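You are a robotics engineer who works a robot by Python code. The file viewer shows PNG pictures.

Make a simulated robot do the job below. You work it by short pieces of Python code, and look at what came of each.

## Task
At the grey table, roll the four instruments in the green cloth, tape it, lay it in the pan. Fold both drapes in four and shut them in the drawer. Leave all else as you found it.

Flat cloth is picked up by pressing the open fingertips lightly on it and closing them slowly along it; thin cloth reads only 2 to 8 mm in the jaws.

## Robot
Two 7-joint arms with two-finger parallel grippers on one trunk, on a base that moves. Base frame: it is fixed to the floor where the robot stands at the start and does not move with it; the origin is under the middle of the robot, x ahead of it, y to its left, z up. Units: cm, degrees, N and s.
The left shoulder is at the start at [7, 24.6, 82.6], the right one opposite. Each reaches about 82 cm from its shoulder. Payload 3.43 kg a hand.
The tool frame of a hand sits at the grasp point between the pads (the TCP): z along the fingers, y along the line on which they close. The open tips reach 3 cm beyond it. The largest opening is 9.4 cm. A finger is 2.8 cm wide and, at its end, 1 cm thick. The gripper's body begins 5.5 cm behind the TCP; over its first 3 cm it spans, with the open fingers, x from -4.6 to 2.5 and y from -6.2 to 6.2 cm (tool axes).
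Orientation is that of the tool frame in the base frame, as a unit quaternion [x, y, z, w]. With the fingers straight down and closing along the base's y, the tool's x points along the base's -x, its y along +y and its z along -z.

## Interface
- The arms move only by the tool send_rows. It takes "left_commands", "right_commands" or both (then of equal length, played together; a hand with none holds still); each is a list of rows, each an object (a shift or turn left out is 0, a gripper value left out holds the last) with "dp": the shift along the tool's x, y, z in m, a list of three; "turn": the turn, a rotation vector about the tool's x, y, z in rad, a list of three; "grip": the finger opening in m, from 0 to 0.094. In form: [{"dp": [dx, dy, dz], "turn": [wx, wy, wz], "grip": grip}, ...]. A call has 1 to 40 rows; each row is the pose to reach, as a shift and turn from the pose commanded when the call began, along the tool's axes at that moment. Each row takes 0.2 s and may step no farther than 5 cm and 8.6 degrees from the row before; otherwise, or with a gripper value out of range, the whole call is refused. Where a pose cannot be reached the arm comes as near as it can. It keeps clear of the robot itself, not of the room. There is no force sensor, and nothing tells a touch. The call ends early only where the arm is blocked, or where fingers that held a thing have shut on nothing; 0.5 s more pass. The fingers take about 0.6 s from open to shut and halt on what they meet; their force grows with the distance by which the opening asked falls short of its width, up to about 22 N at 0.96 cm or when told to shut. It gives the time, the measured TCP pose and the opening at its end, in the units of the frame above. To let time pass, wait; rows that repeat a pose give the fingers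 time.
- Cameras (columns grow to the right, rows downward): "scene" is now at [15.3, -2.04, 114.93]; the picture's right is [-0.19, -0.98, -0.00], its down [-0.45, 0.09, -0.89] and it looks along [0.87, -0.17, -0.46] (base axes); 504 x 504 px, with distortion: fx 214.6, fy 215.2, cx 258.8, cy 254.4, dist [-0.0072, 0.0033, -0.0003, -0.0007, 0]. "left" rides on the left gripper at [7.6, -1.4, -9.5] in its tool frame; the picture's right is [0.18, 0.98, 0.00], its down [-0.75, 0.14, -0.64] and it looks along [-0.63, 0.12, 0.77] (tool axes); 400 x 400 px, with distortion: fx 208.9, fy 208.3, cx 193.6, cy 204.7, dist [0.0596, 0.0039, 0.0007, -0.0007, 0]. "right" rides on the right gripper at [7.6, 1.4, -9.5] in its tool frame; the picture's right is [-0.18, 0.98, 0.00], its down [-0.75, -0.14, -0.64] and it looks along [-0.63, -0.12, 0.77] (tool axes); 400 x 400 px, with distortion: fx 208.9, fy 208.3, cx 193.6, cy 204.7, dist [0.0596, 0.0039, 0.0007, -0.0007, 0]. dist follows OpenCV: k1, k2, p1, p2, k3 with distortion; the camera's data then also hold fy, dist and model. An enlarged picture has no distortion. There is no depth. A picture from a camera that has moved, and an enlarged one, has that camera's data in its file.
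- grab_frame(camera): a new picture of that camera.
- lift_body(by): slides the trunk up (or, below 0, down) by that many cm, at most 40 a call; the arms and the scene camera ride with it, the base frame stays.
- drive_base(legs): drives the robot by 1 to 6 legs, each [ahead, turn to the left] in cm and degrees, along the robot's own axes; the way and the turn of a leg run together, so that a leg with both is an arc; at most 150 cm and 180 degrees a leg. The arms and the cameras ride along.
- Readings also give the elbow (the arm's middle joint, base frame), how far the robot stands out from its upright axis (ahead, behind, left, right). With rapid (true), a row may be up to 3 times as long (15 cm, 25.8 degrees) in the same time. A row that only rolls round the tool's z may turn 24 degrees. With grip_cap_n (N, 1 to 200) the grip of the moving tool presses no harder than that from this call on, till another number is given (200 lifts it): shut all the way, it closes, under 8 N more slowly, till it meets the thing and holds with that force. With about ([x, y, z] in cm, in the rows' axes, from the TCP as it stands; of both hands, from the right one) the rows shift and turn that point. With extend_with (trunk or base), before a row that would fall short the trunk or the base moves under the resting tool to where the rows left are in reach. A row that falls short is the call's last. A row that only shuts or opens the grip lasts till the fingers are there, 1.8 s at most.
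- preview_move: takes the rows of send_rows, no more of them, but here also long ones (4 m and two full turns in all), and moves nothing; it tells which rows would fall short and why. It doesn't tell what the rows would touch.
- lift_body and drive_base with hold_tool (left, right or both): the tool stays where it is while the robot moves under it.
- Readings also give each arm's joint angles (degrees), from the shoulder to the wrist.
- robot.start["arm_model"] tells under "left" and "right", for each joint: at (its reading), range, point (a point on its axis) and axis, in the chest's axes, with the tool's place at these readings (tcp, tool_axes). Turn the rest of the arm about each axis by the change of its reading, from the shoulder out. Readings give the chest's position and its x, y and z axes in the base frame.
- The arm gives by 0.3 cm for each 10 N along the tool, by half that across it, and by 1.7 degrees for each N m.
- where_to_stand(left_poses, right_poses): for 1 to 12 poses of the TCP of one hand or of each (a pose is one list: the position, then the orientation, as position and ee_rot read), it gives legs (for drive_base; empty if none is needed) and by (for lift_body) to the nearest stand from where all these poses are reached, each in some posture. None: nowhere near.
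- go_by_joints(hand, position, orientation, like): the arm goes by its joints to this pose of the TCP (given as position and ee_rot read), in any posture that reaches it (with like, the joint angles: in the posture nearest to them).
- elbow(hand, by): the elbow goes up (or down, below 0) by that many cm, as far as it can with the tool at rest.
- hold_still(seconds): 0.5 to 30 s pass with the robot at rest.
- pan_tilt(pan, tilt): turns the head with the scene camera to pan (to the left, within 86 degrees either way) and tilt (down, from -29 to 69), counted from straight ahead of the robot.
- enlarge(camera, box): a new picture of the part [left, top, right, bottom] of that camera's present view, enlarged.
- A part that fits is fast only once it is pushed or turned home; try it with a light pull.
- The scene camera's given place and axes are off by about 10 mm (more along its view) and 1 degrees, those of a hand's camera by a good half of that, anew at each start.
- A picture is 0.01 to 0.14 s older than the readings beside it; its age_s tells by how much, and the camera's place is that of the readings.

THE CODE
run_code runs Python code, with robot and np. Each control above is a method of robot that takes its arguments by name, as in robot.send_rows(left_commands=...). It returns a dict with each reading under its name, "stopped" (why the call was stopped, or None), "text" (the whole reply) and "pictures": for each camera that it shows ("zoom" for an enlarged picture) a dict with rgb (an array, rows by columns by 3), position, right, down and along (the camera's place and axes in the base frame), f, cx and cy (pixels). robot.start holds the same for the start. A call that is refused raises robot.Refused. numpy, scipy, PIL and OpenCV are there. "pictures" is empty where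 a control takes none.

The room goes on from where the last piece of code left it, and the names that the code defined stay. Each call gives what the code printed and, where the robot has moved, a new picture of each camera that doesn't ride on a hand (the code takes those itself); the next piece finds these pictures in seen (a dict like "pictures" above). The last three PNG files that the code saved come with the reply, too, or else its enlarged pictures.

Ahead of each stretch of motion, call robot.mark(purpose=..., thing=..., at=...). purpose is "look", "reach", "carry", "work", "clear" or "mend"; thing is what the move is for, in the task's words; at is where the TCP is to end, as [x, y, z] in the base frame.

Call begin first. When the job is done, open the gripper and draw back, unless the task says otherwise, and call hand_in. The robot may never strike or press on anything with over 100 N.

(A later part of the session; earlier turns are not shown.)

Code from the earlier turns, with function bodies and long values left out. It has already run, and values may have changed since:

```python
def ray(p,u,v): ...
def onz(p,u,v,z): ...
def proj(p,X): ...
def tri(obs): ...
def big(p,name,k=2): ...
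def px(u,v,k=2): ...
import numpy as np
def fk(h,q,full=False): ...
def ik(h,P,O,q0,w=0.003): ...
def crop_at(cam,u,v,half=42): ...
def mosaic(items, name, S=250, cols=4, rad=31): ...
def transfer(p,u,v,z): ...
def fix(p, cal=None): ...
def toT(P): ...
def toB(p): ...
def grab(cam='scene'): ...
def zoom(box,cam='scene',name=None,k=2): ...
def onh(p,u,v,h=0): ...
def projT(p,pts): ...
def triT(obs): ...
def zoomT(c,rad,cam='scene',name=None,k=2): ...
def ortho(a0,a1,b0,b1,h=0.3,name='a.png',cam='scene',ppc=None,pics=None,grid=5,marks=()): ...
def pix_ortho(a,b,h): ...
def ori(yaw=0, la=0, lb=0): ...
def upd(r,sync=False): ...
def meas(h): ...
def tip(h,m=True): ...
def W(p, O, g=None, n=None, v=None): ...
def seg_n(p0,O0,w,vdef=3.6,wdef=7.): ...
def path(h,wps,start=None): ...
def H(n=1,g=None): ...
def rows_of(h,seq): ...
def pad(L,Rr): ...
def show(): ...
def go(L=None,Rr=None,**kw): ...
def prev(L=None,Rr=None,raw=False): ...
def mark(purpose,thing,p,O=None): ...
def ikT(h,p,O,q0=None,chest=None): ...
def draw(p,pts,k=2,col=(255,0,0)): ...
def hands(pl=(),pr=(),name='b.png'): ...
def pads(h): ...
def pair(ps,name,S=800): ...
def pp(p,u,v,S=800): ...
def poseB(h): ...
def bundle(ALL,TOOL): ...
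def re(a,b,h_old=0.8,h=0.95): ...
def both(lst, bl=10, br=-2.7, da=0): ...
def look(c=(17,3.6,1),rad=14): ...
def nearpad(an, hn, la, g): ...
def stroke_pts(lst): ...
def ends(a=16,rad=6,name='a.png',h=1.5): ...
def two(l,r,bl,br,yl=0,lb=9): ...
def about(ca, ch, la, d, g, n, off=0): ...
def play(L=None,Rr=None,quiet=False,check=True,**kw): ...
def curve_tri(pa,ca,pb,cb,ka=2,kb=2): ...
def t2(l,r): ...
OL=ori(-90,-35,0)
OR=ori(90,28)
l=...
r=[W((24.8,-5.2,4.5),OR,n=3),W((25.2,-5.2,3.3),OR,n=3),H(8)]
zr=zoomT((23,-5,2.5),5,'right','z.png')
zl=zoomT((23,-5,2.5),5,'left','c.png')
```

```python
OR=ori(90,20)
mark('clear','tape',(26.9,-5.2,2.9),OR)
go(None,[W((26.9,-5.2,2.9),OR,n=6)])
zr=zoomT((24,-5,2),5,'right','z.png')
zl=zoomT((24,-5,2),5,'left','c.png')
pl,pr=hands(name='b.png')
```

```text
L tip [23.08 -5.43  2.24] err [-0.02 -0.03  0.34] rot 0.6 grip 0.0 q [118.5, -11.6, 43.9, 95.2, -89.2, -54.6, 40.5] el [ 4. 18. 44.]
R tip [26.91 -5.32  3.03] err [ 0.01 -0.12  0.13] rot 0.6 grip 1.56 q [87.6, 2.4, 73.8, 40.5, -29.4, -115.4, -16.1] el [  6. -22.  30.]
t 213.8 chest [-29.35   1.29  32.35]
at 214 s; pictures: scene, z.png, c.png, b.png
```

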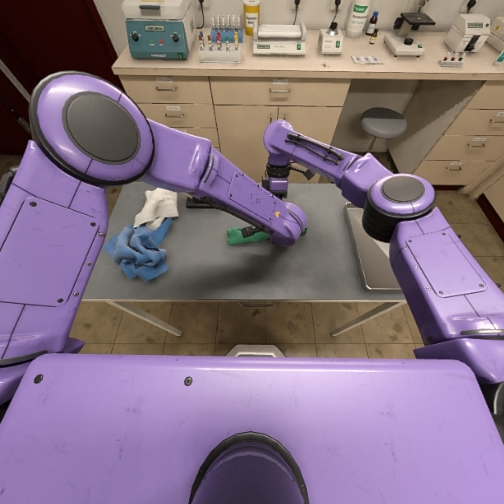

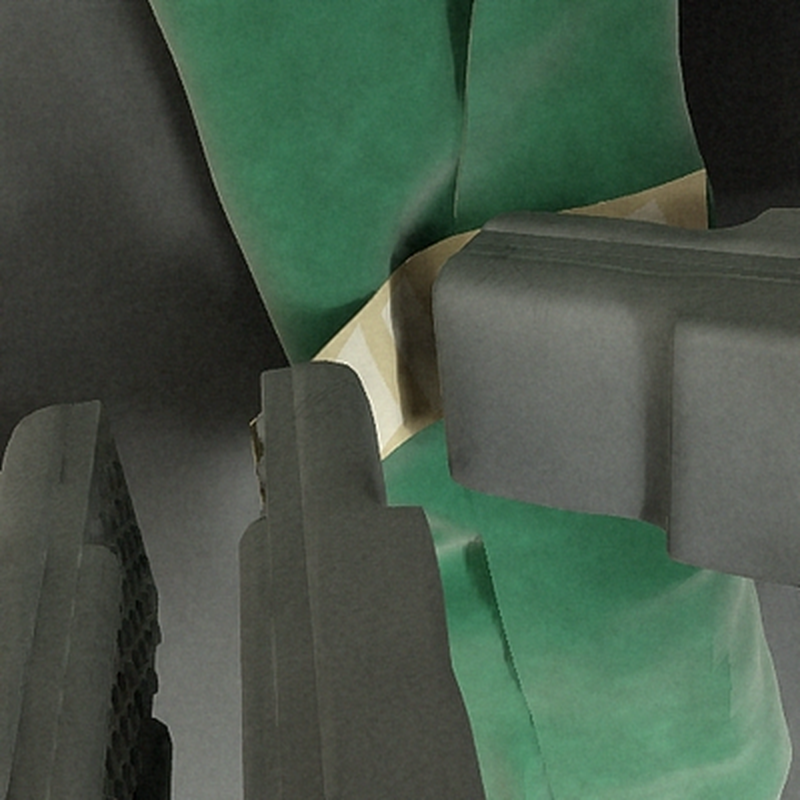

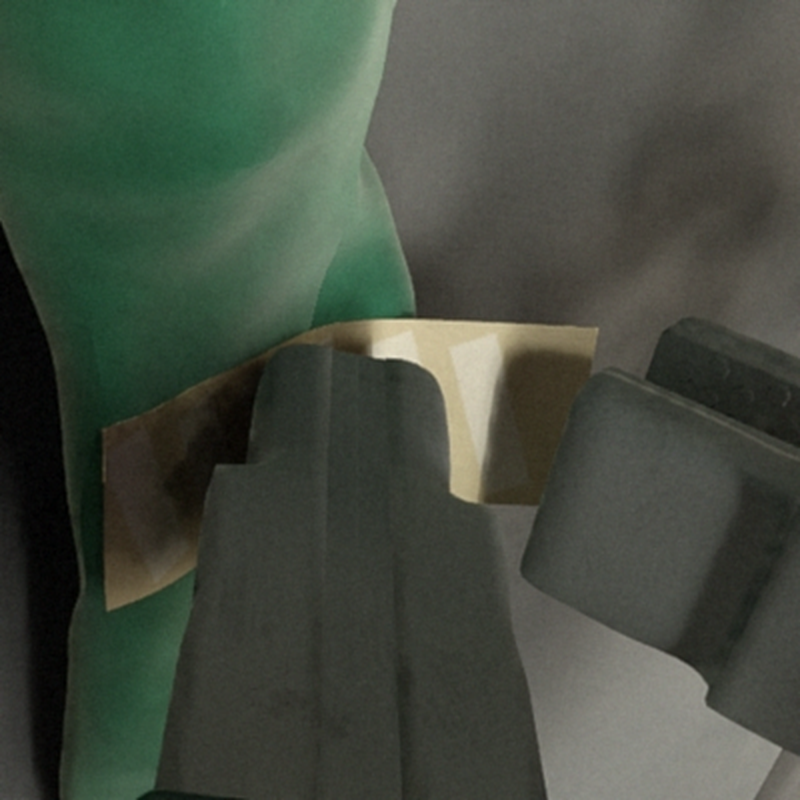

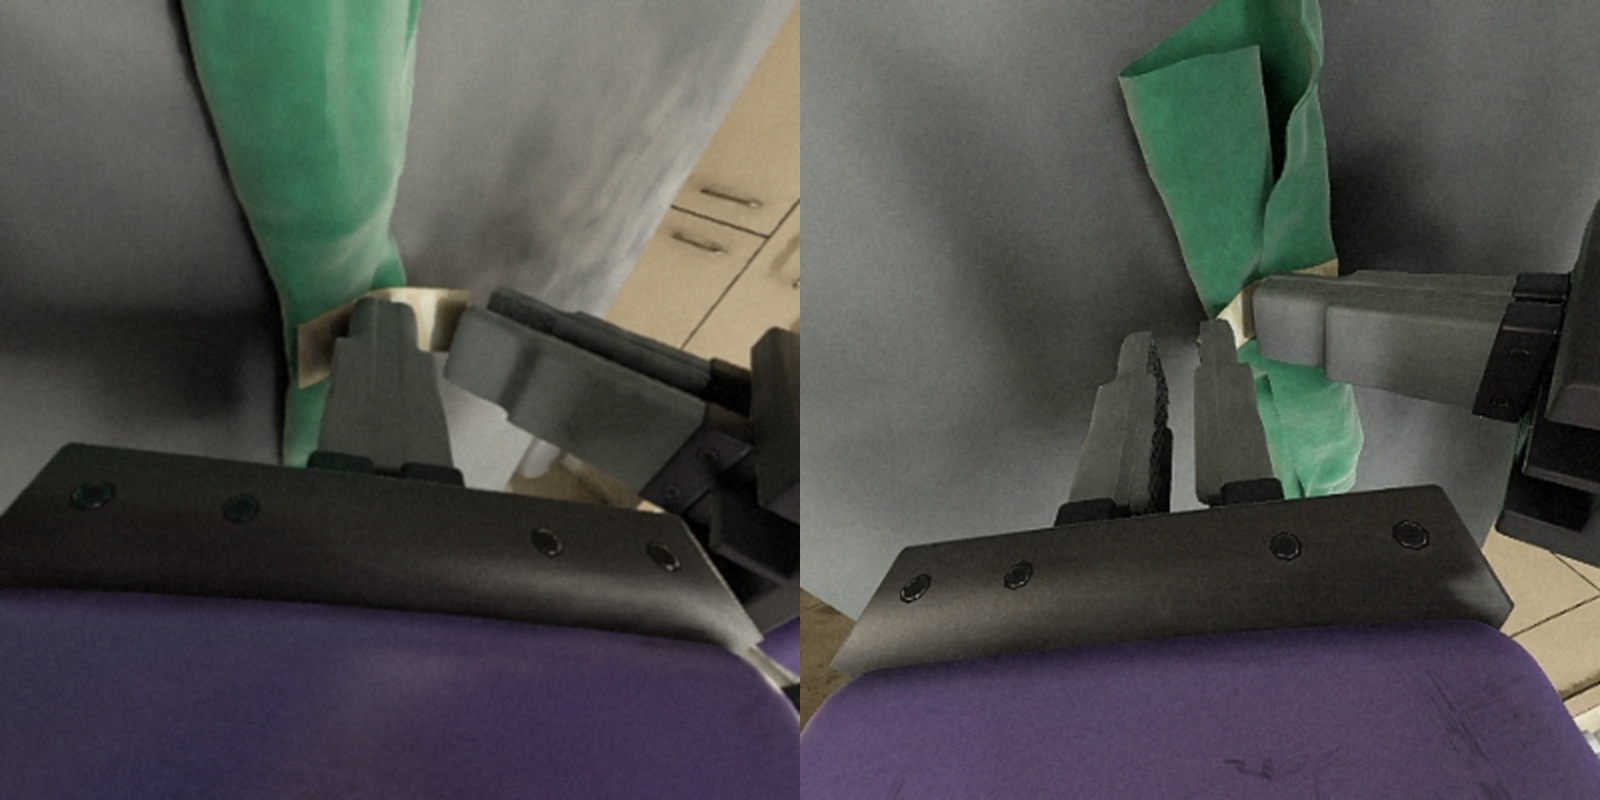

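```python
mark('clear','tape on the roll',(11,17,13),ori(-70,-10,5))
l=[W((22.0,-5.2,4.6),ori(-90,-35,0),n=3),W((17,3,10),ori(-85,-25,3),n=4),W((11,17,13),ori(-70,-10,5),n=6)]
r=[H(1),W((27.6,-5.2,5.2),ori(90,20),n=3),H(2),W((22.6,-4.2,6.5),ori(85,2),g=6.5,n=7)]
go(l,r)
pr=grab('right')
z=zoomT((22,-2,2),15,'scene','z.png')
zr=zoomT((22.5,-5,2),6,'right','c.png')
pl,pr=hands(name='b.png')
```

```text
L tip [10.92 17.11 13.03] err [-0.08  0.11  0.03] rot 0.3 grip 0.0 q [147.8, 45.7, 35.5, 134.3, -56.9, -62.3, 15.5] el [-8. 45. 49.]
R tip [22.5  -4.28  6.75] err [-0.1  -0.08  0.25] rot 0.4 grip 6.45 q [99.1, 20.9, 72.5, 85.6, -50.8, -92.8, 3.4] el [  5. -31.  36.]
t 217.8 chest [-29.31   1.29  32.43]
at 218 s; pictures: scene, z.png, c.png, b.png
```

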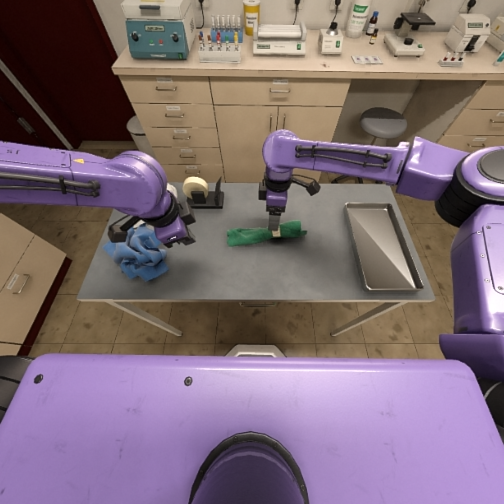

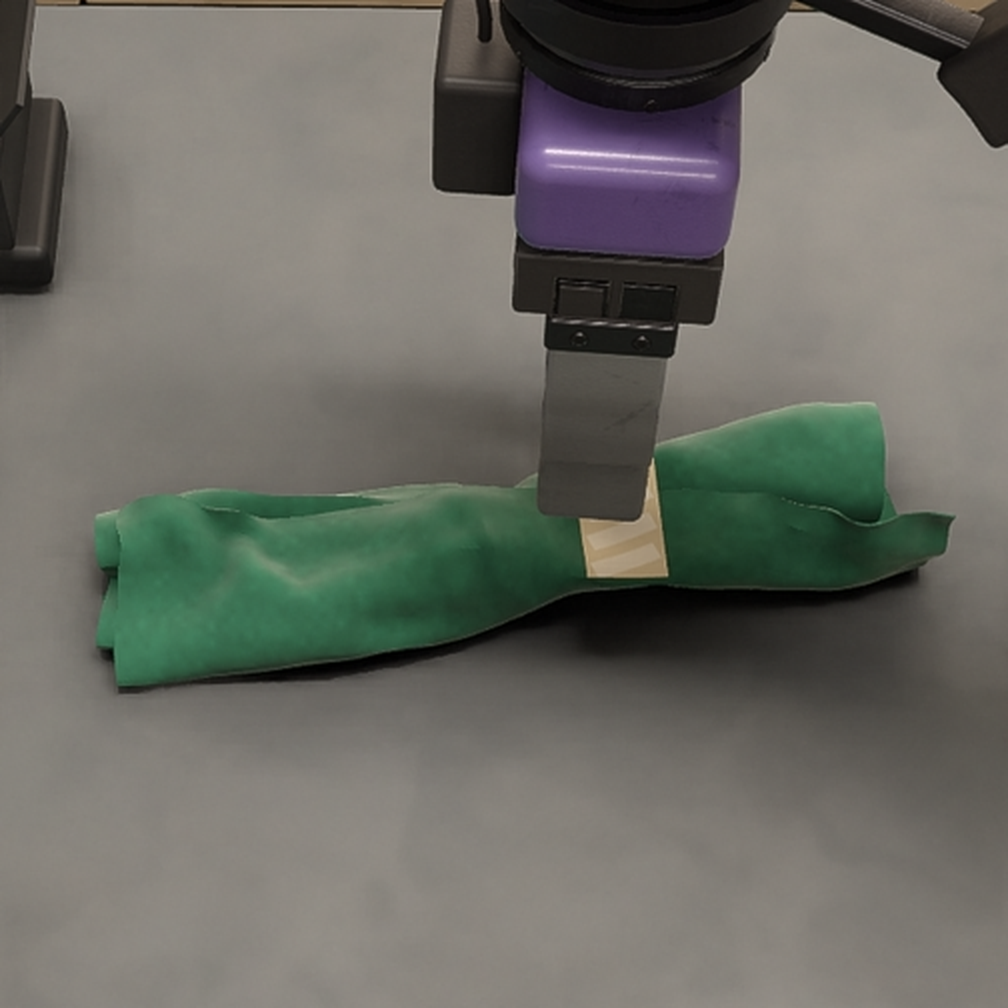

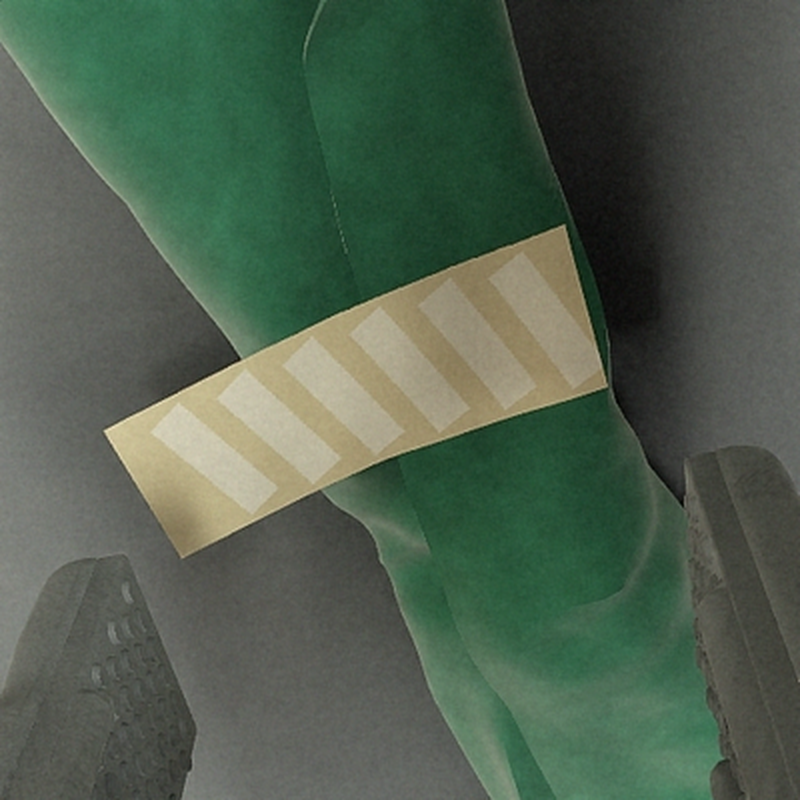

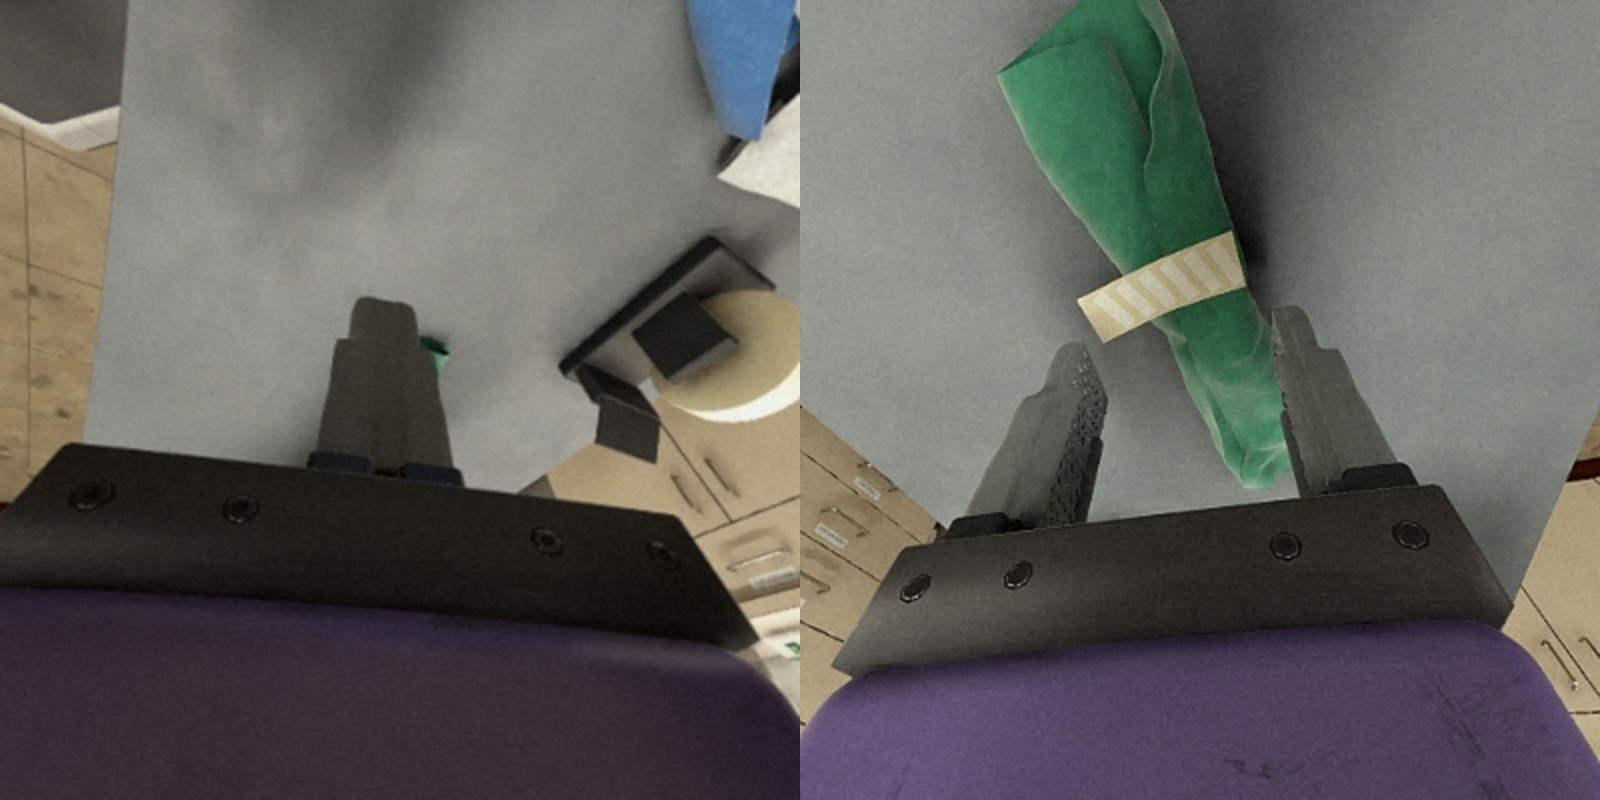

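```python
print(triT([(z,*px(587,578)),(zr,*px(607,386))]), triT([(z,*px(668,577)),(zr,*px(565,225))]))
for u,v in [(105,431),(183,558),(243,358),(325,490),(355,305),(400,455),(380,545),(440,720),(610,380),(680,500),(510,20),(130,205)]:
    print((u,v),[np.round(onh(zr,*px(u,v),h),1)[:2] for h in (1,2,3)])
for u,v in [(95,515),(118,686),(952,515),(878,403),(300,665),(300,495),(450,645),(450,485),(600,590),(800,588),(800,408)]:
    print('S',(u,v),[np.round(onh(z,*px(u,v),h),1)[:2] for h in (0.5,1.5)])
zp=zoomT((18,-38,2),20,'scene','z.png')
```

```text
(array([19.46, -4.33,  2.15]), [0.05, 0.05]) (array([19.59, -6.72,  2.03]), [0.05, 0.05])
(105, 431) [array([27.3, -5.3]), array([26.9, -5.7]), array([26.6, -6. ])]
(183, 558) [array([27. , -2.8]), array([26.7, -3.3]), array([26.3, -3.8])]
(243, 358) [array([24.8, -5.8]), array([24.5, -6.1]), array([24.3, -6.5])]
(325, 490) [array([24.3, -3.3]), array([24.1, -3.8]), array([23.9, -4.3])]
(355, 305) [array([22.8, -6.1]), array([22.7, -6.4]), array([22.6, -6.8])]
(400, 455) [array([22.9, -3.6]), array([22.8, -4. ]), array([22.6, -4.5])]
(380, 545) [array([23.7, -2. ]), array([23.5, -2.6]), array([23.4, -3.2])]
(440, 720) [array([23.7,  1.9]), array([23.5,  1.2]), array([23.4,  0.4])]
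(610, 380) [array([19.4, -3.8]), array([19.4, -4.3]), array([19.5, -4.8])]
(680, 500) [array([18.6, -1.4]), array([18.7, -2. ]), array([18.8, -2.6])]
(510, 20) [array([19.7, -9.1]), array([19.8, -9.3]), array([19.8, -9.5])]
(130, 205) [array([25.5, -8.3]), array([25.2, -8.6]), array([25. , -8.8])]
S (95, 515) [array([22.7, 10.4]), array([22. , 10.3])]
S (118, 686) [array([16.6,  9.3]), array([16. ,  9.2])]
S (952, 515) [array([ 22.9, -15.8]), array([ 22.2, -15.5])]
S (878, 403) [array([ 27.2, -13.9]), array([ 26.4, -13.7])]
S (300, 665) [array([17.4,  4. ]), array([16.8,  4. ])]
S (300, 495) [array([23.5,  4.2]), array([22.8,  4.1])]
S (450, 645) [array([18.1, -0.4]), array([17.5, -0.4])]
S (450, 485) [array([23.9, -0.4]), array([23.2, -0.4])]
S (600, 590) [array([20.1, -4.9]), array([19.4, -4.8])]
S (800, 588) [array([ 20.2, -10.9]), array([ 19.6, -10.7])]
S (800, 408) [array([ 27. , -11.4]), array([ 26.2, -11.2])]
at 218 s; pictures: z.png
```

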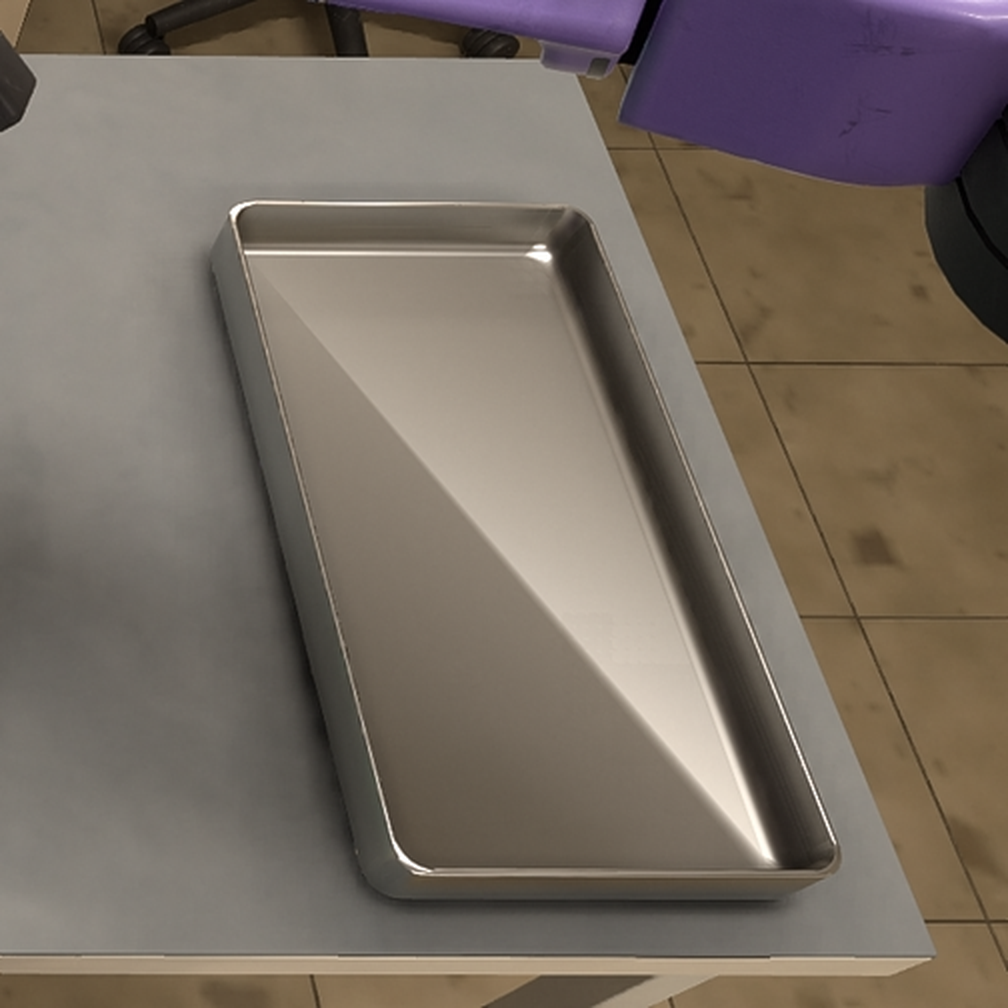

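```python
print('base near',onh(zp,*px(600,900),0),'base left',onh(zp,*px(290,590),0),onh(zp,*px(213,275),0))
for Hh in (2,2.5,3,3.5):
    print(Hh,'near rim',np.round(onh(zp,*px(620,874),Hh),1),'left rim',np.round(onh(zp,*px(322,560),Hh),1),'far rim',np.round(onh(zp,*px(410,204),Hh),1),'right',np.round(onh(zp,*px(722,548),Hh),1))
print('far floor',onh(zp,*px(400,254),0.2))
for u,v in [(228,203),(588,207),(848,875),(400,873)]: print(np.round(onh(zp,*px(u,v),3),1))
```

```text
base near [  2.17 -38.12  -0.  ] base left [ 15.08 -29.5   -0.  ] [ 31.26 -29.48  -0.  ]
2 near rim [  2.5 -37.8   2. ] left rim [ 15.3 -30.    2. ] far rim [ 33.7 -38.1   2. ] right [ 16. -46.   2.]
2.5 near rim [  2.3 -37.4   2.5] left rim [ 15.  -29.7   2.5] far rim [ 33.3 -37.7   2.5] right [ 15.7 -45.6   2.5]
3 near rim [  2.1 -37.1   3. ] left rim [ 14.7 -29.5   3. ] far rim [ 32.8 -37.4   3. ] right [ 15.4 -45.2   3. ]
3.5 near rim [  1.9 -36.8   3.5] left rim [ 14.4 -29.2   3.5] far rim [ 32.4 -37.    3.5] right [ 15.1 -44.8   3.5]
far floor [ 32.41 -38.11   0.2 ]
[ 32.8 -29.3   3. ]
[ 32.7 -45.2   3. ]
[  2.1 -45.1   3. ]
[  2.1 -29.4   3. ]
at 218 s; pictures: none, as the robot has not moved
```

```python
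OR=ori(98,0)
mark('reach','roll (press the tape round it)',(21.75,-4.4,0.25),OR)
r=[W((21.75,-4.4,3.4),OR,g=6.8,n=4),W((21.75,-4.4,1.0),OR,n=5),W((21.7,-4.4,0.25),OR,g=5.6,n=3),W((21.6,-4.4,0.25),OR,g=2.0,n=7),H(2,g=0),H(2)]
go(None,r,grip_cap_n=14)
zr=zoomT((22,-5,2),6,'right','c.png')
z=zoomT((22,-2,2),15,'scene','z.png')
pl,pr=hands(name='b.png')
```

```text
L tip [10.96 17.11 13.02] err [-0.04  0.11  0.02] rot 0.3 grip 0.0 q [147.7, 45.6, 35.5, 134.3, -57.1, -62.1, 15.6] el [-8. 45. 49.]
R tip [21.59 -4.49  0.53] err [-0.01 -0.09  0.28] rot 0.3 grip 2.97 q [92.1, 21.8, 71.5, 88.1, -62.7, -85.9, -8.4] el [  5. -32.  33.]
t 223.9 chest [-29.28   1.28  32.51]
at 225 s; pictures: scene, c.png, z.png, b.png
```

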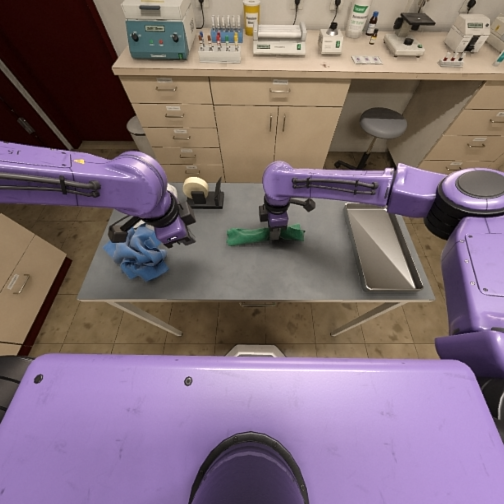

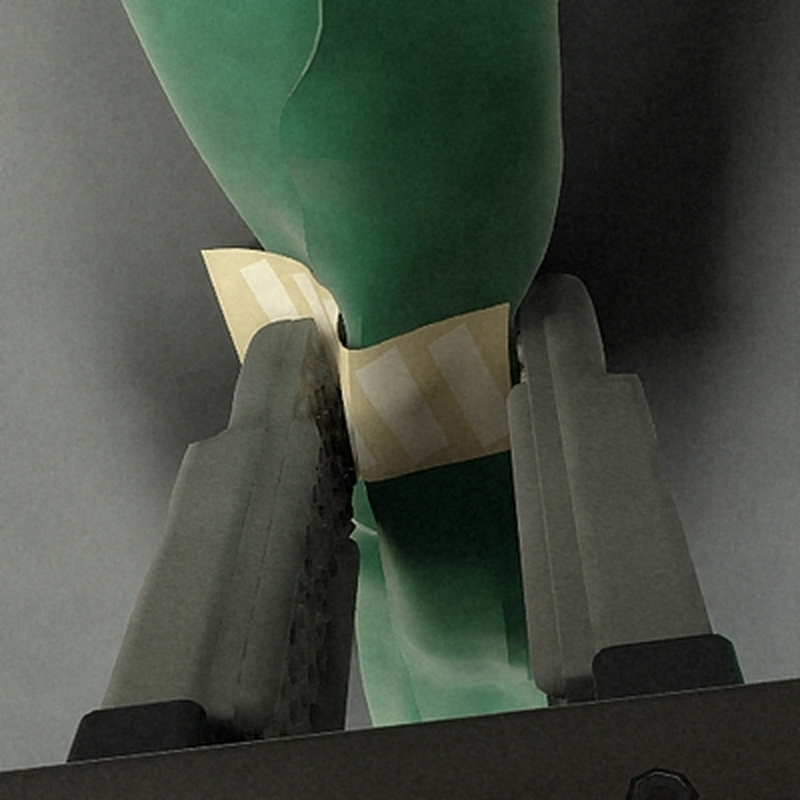

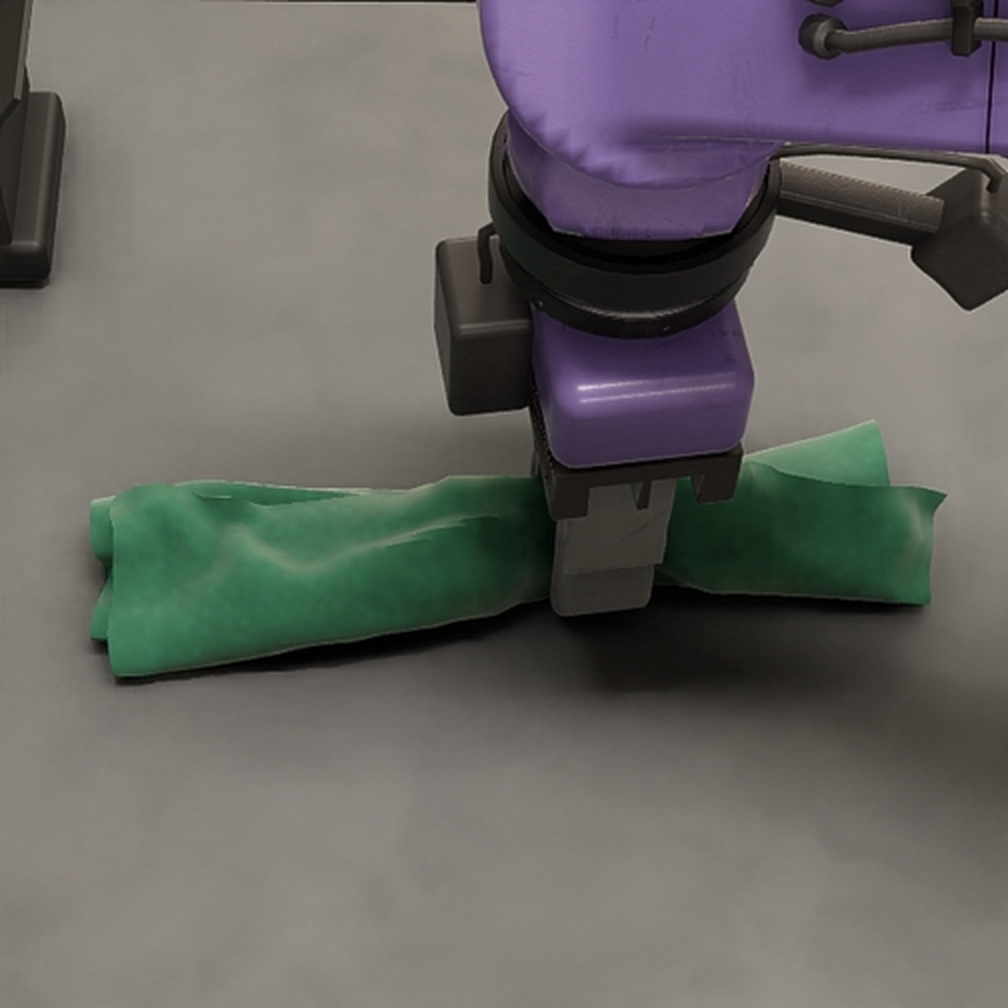

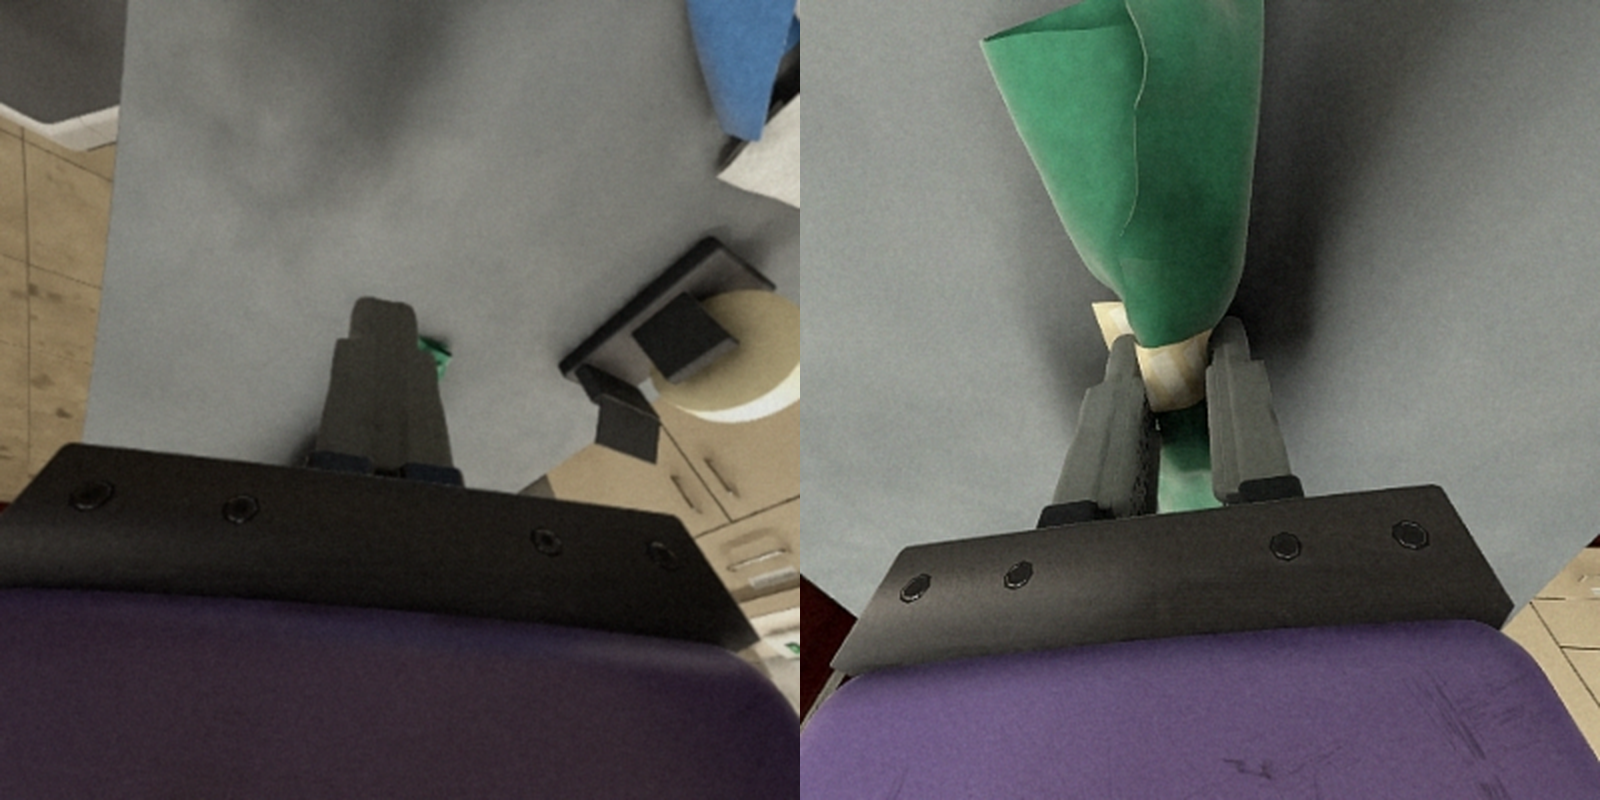

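```python
mark('carry','roll of instruments',(15.5,-37.3,0.6),ori(0,0))
go(None,[W((21.6,-4.4,1.3),OR,n=4),W((21.6,-4.4,3.0),OR,n=4)],grip_cap_n=14)
zr=zoomT((22,-5,4),6,'right','c.png')
z=zoomT((22,-2,3),15,'scene','z.png')
pl,pr=hands(name='b.png')
```

```text
L tip [10.95 17.1  13.03] err [-0.05  0.1   0.03] rot 0.3 grip 0.0 q [147.7, 45.6, 35.5, 134.3, -57.1, -62.1, 15.6] el [-8. 45. 49.]
R tip [21.55 -4.46  3.28] err [-0.05 -0.06  0.28] rot 0.2 grip 0.68 q [94.6, 22.6, 72.8, 89.4, -59.4, -88.9, -7.2] el [  5. -32.  34.]
t 228.4 chest [-29.29   1.28  32.52]
at 229 s; pictures: scene, c.png, z.png, b.png
```

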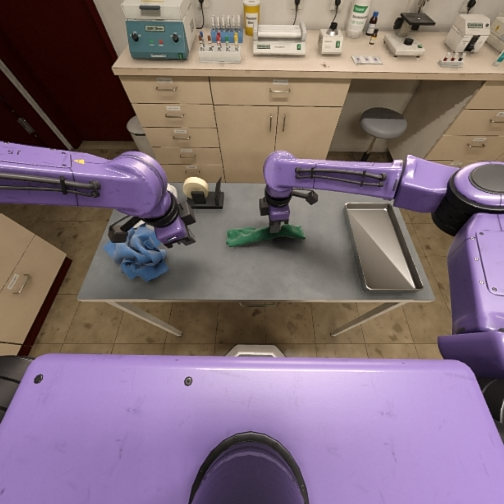

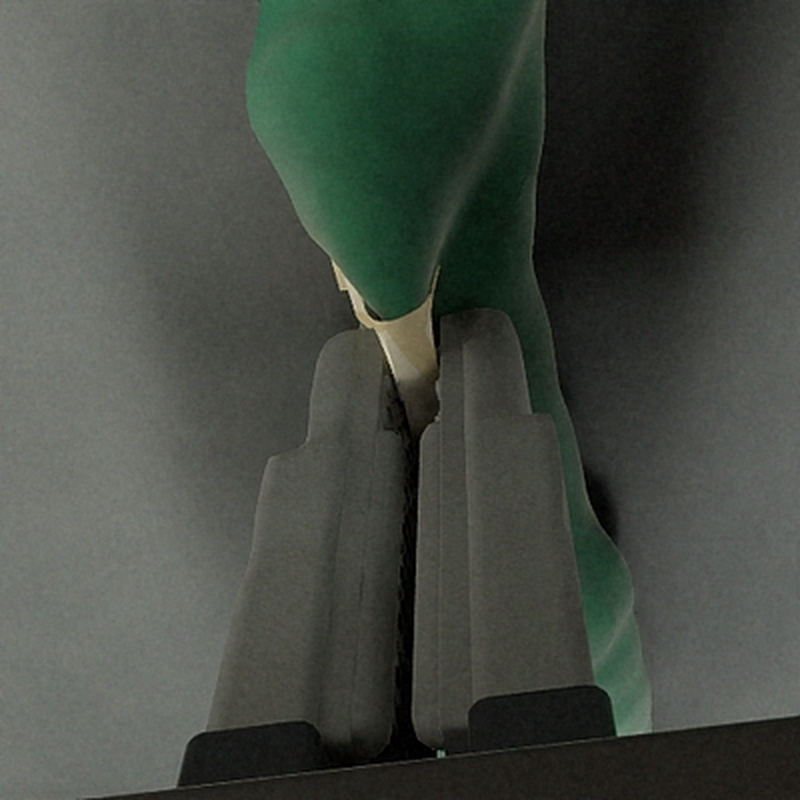

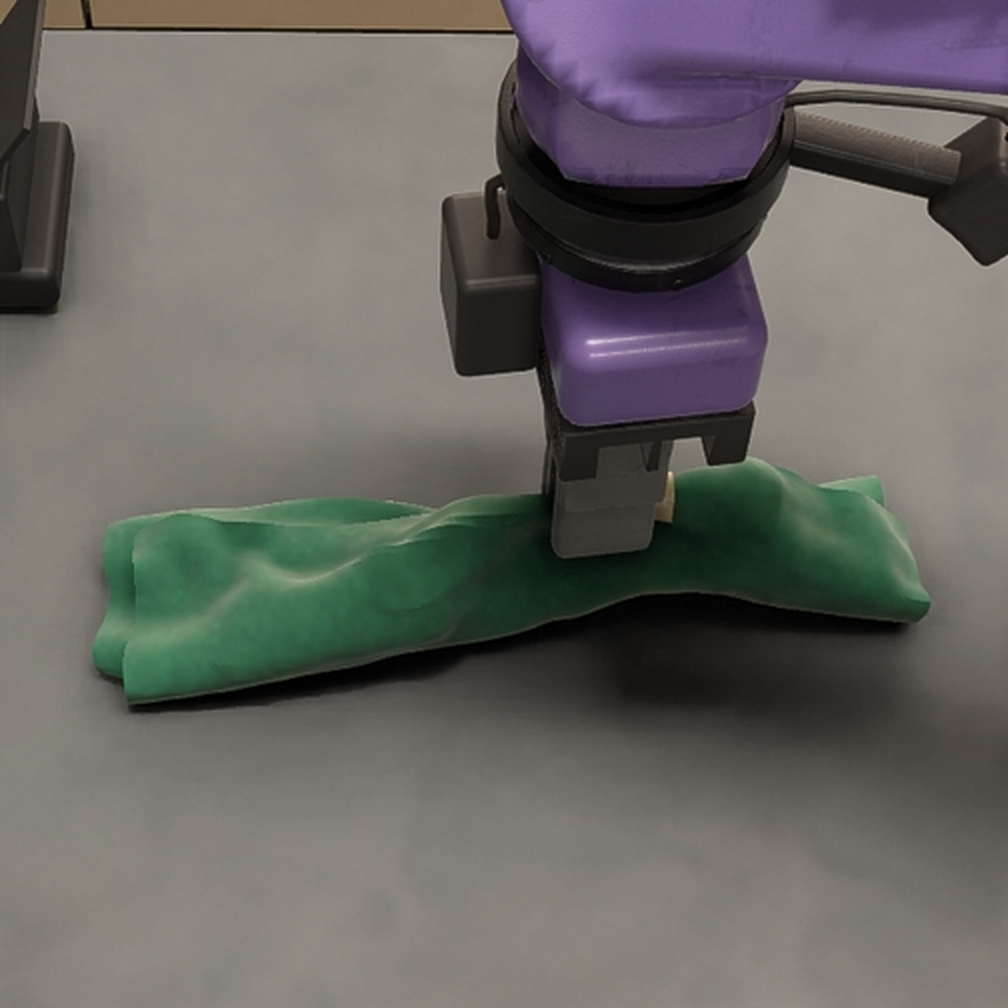

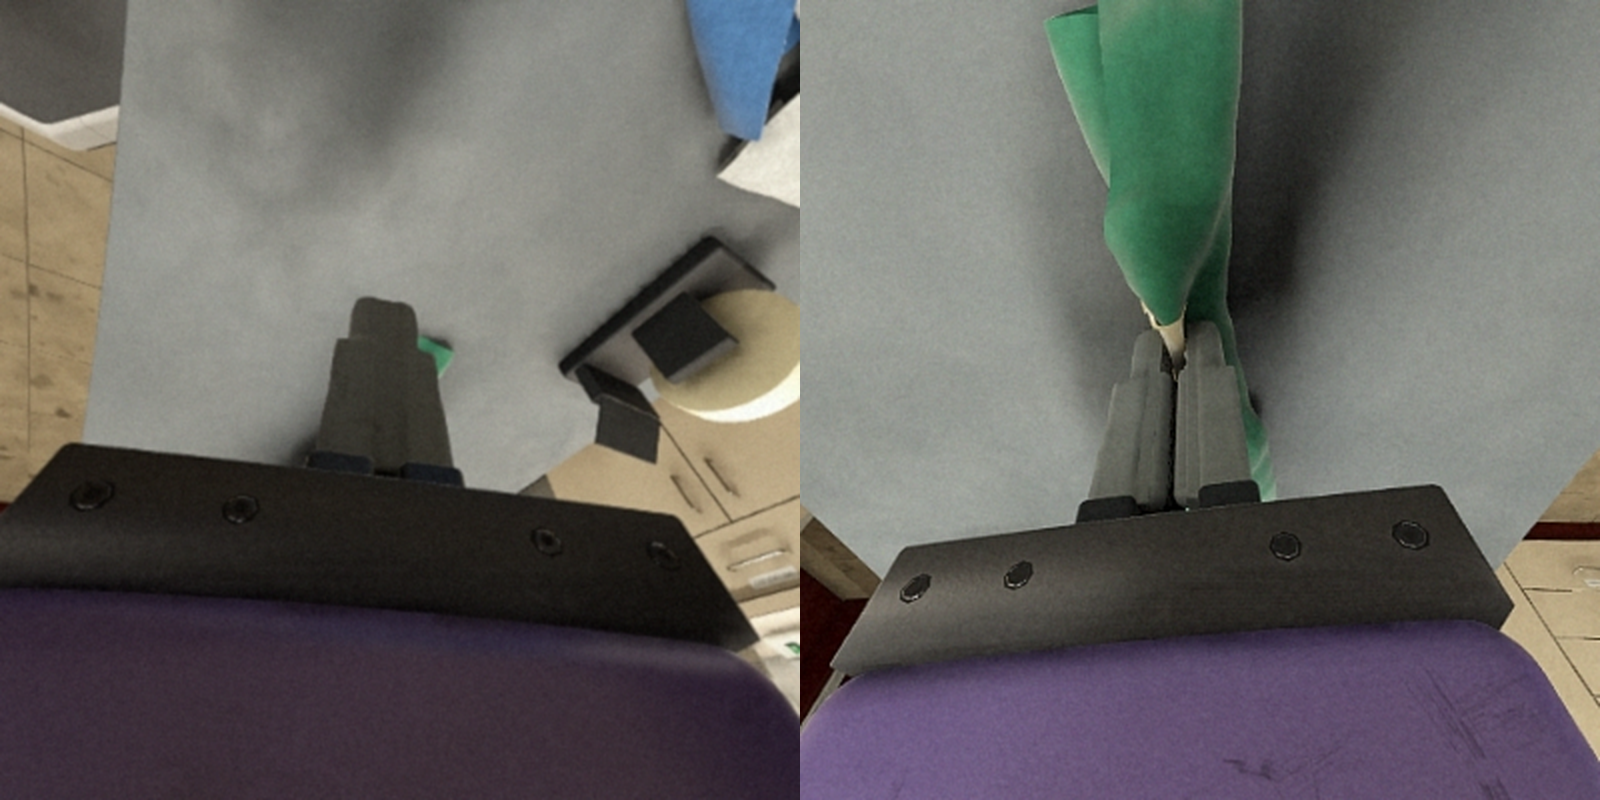

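```python
mark('mend','roll of instruments',(21.2,-1.0,4.3),OR)
go(None,[W((21.6,-4.4,1.5),OR,n=4),W((21.6,-4.4,1.5),OR,g=3.0,n=3),W((21.6,-4.0,3.9),OR,g=6.5,n=3),W((21.1,-1.0,4.3),OR,g=7.6,n=3)],grip_cap_n=14)
zr=zoomT((22,-4,2),7,'right','c.png')
z=zoomT((22,-2,3),15,'scene','z.png')
pl,pr=hands(name='b.png')
```

```text
L tip [10.96 17.1  13.03] err [-0.04  0.1   0.03] rot 0.3 grip 0.0 q [147.9, 45.7, 35.6, 134.3, -56.8, -62.3, 15.5] el [-8. 45. 49.]
R tip [21.11 -1.15  4.45] err [ 0.01 -0.15  0.15] rot 0.1 grip 7.61 q [96.3, 17.3, 72.8, 86.9, -56.6, -89.7, -4.6] el [  6. -30.  35.]
t 236.9 chest [-29.29   1.28  32.39]
at 237 s; pictures: scene, c.png, z.png, b.png
```

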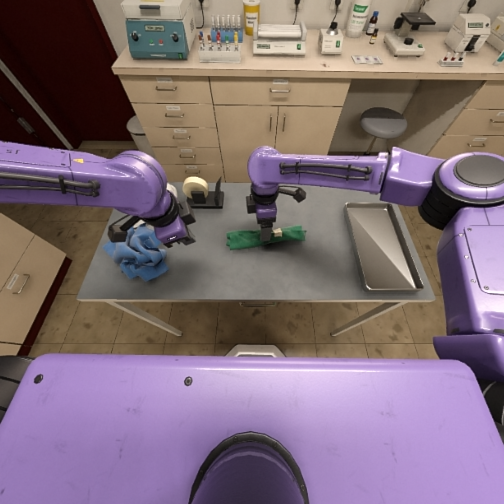

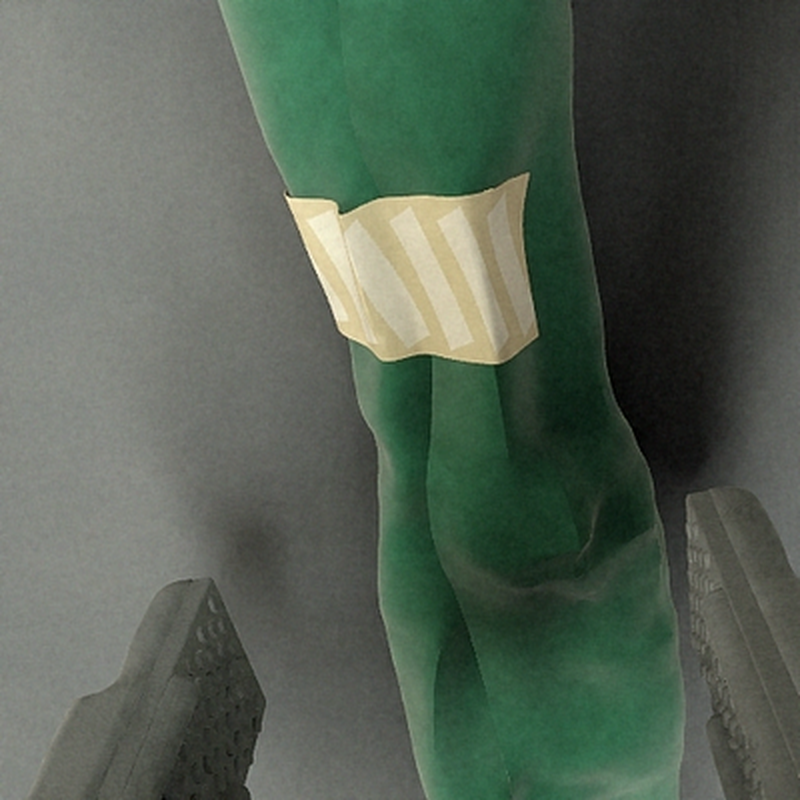

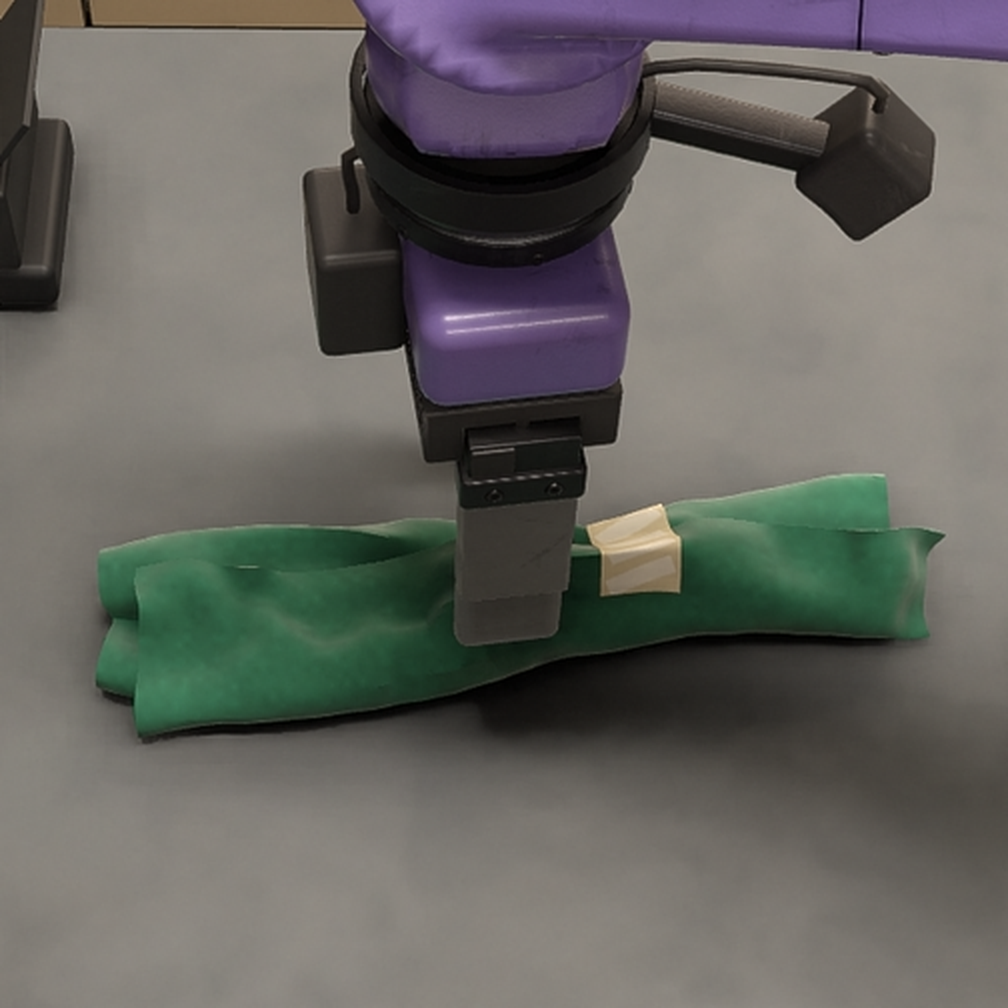

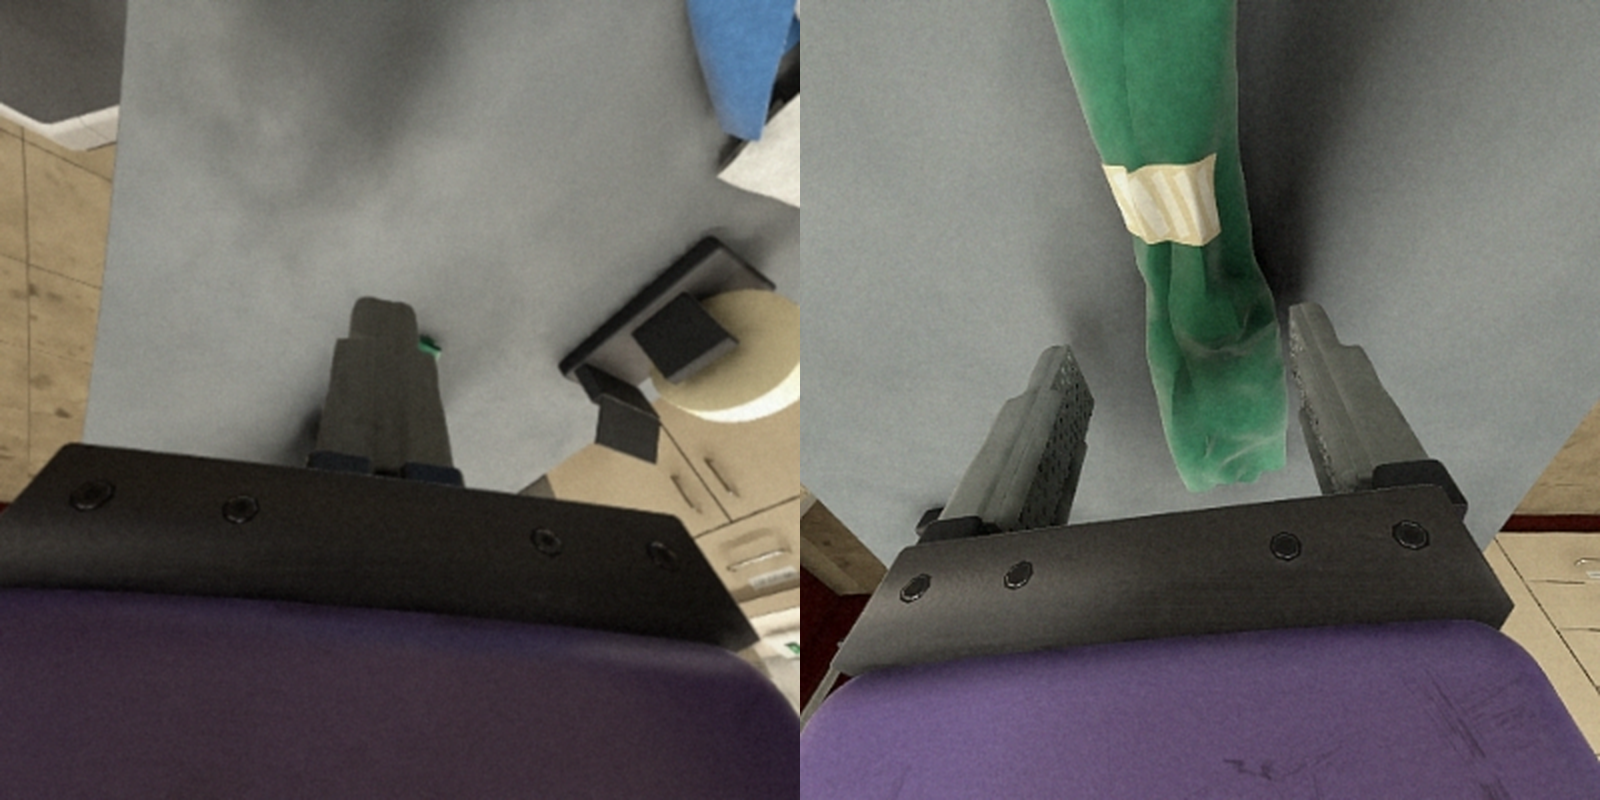

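```python
for u,v in [(360,400),(380,480),(380,590),(405,720),(610,400),(650,470),(668,580),(682,700)]:
    print((u,v),[np.round(onh(zr,*px(u,v),h),1)[:2] for h in (0.5,1,1.5,2)])
for u,v in [(100,550),(100,685),(138,735),(944,535),(927,637),(885,475),(300,720),(300,527),(420,700),(420,520),(520,672),(600,655),(750,633),(750,497)]:
    print('S',(u,v),[np.round(onh(z,*px(u,v),h),1)[:2] for h in (0.5,1.5)])
```

```text
(360, 400) [array([22.9, -3.3]), array([22.8, -3.5]), array([22.7, -3.7]), array([22.7, -3.9])]
(380, 480) [array([22.7, -1.7]), array([22.6, -1.9]), array([22.6, -2.1]), array([22.5, -2.4])]
(380, 590) [array([23. ,  0.9]), array([22.9,  0.6]), array([22.8,  0.3]), array([22.8, -0. ])]
(405, 720) [array([22.8,  4.7]), array([22.7,  4.3]), array([22.6,  3.8]), array([22.6,  3.4])]
(610, 400) [array([18.1, -3.1]), array([18.2, -3.3]), array([18.3, -3.5]), array([18.3, -3.7])]
(650, 470) [array([17.3, -1.6]), array([17.4, -1.8]), array([17.4, -2.1]), array([17.5, -2.3])]
(668, 580) [array([16.7,  1. ]), array([16.8,  0.7]), array([16.9,  0.4]), array([17.,  0.])]
(682, 700) [array([16. ,  4.4]), array([16.1,  4. ]), array([16.3,  3.6]), array([16.4,  3.1])]
S (100, 550) [array([21.9, 10.4]), array([21.3, 10.2])]
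S (100, 685) [array([17.1, 10. ]), array([16.5,  9.9])]
S (138, 735) [array([15.4,  8.8]), array([14.8,  8.7])]
S (944, 535) [array([ 22.7, -15.7]), array([ 22. , -15.4])]
S (927, 637) [array([ 19. , -14.8]), array([ 18.4, -14.5])]
S (885, 475) [array([ 25. , -14.1]), array([ 24.3, -13.8])]
S (300, 720) [array([15.9,  4.1]), array([15.4,  4. ])]
S (300, 527) [array([22.9,  4.3]), array([22.2,  4.2])]
S (420, 700) [array([16.7,  0.5]), array([16.1,  0.5])]
S (420, 520) [array([23.2,  0.6]), array([22.4,  0.6])]
S (520, 672) [array([17.7, -2.5]), array([17. , -2.4])]
S (600, 655) [array([18.3, -4.9]), array([17.6, -4.8])]
S (750, 633) [array([19.1, -9.4]), array([18.5, -9.3])]
S (750, 497) [array([24.1, -9.8]), array([23.4, -9.6])]
at 237 s; pictures: none, as the robot has not moved
```

```python
mark('reach','roll of instruments',(19.85,-0.6,-0.1),OR)
r=[W((19.85,-0.6,3.0),OR,n=3),W((19.85,-0.6,-0.1),OR,n=5),W((19.85,-0.6,-0.1),OR,g=1.6,n=10),H(2,g=0),H(2)]
go(None,r,grip_cap_n=16)
zr=zoomT((20,-1,2),6,'right','c.png')
z=zoomT((21,-2,2),15,'scene','z.png')
```

```text
L tip [10.93 17.12 13.1 ] err [-0.07  0.12  0.1 ] rot 0.3 grip 0.0 q [147.8, 45.6, 35.6, 134.3, -56.8, -62.3, 15.5] el [-8. 45. 49.]
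R tip [19.85 -0.79  0.12] err [-0.   -0.19  0.22] rot 0.3 grip 1.76 q [92.2, 16.5, 70.8, 87.6, -62.6, -85.0, -4.1] el [  6. -29.  33.]
t 247.4 chest [-29.31   1.29  32.46]
at 247 s; pictures: scene, c.png, z.png
```

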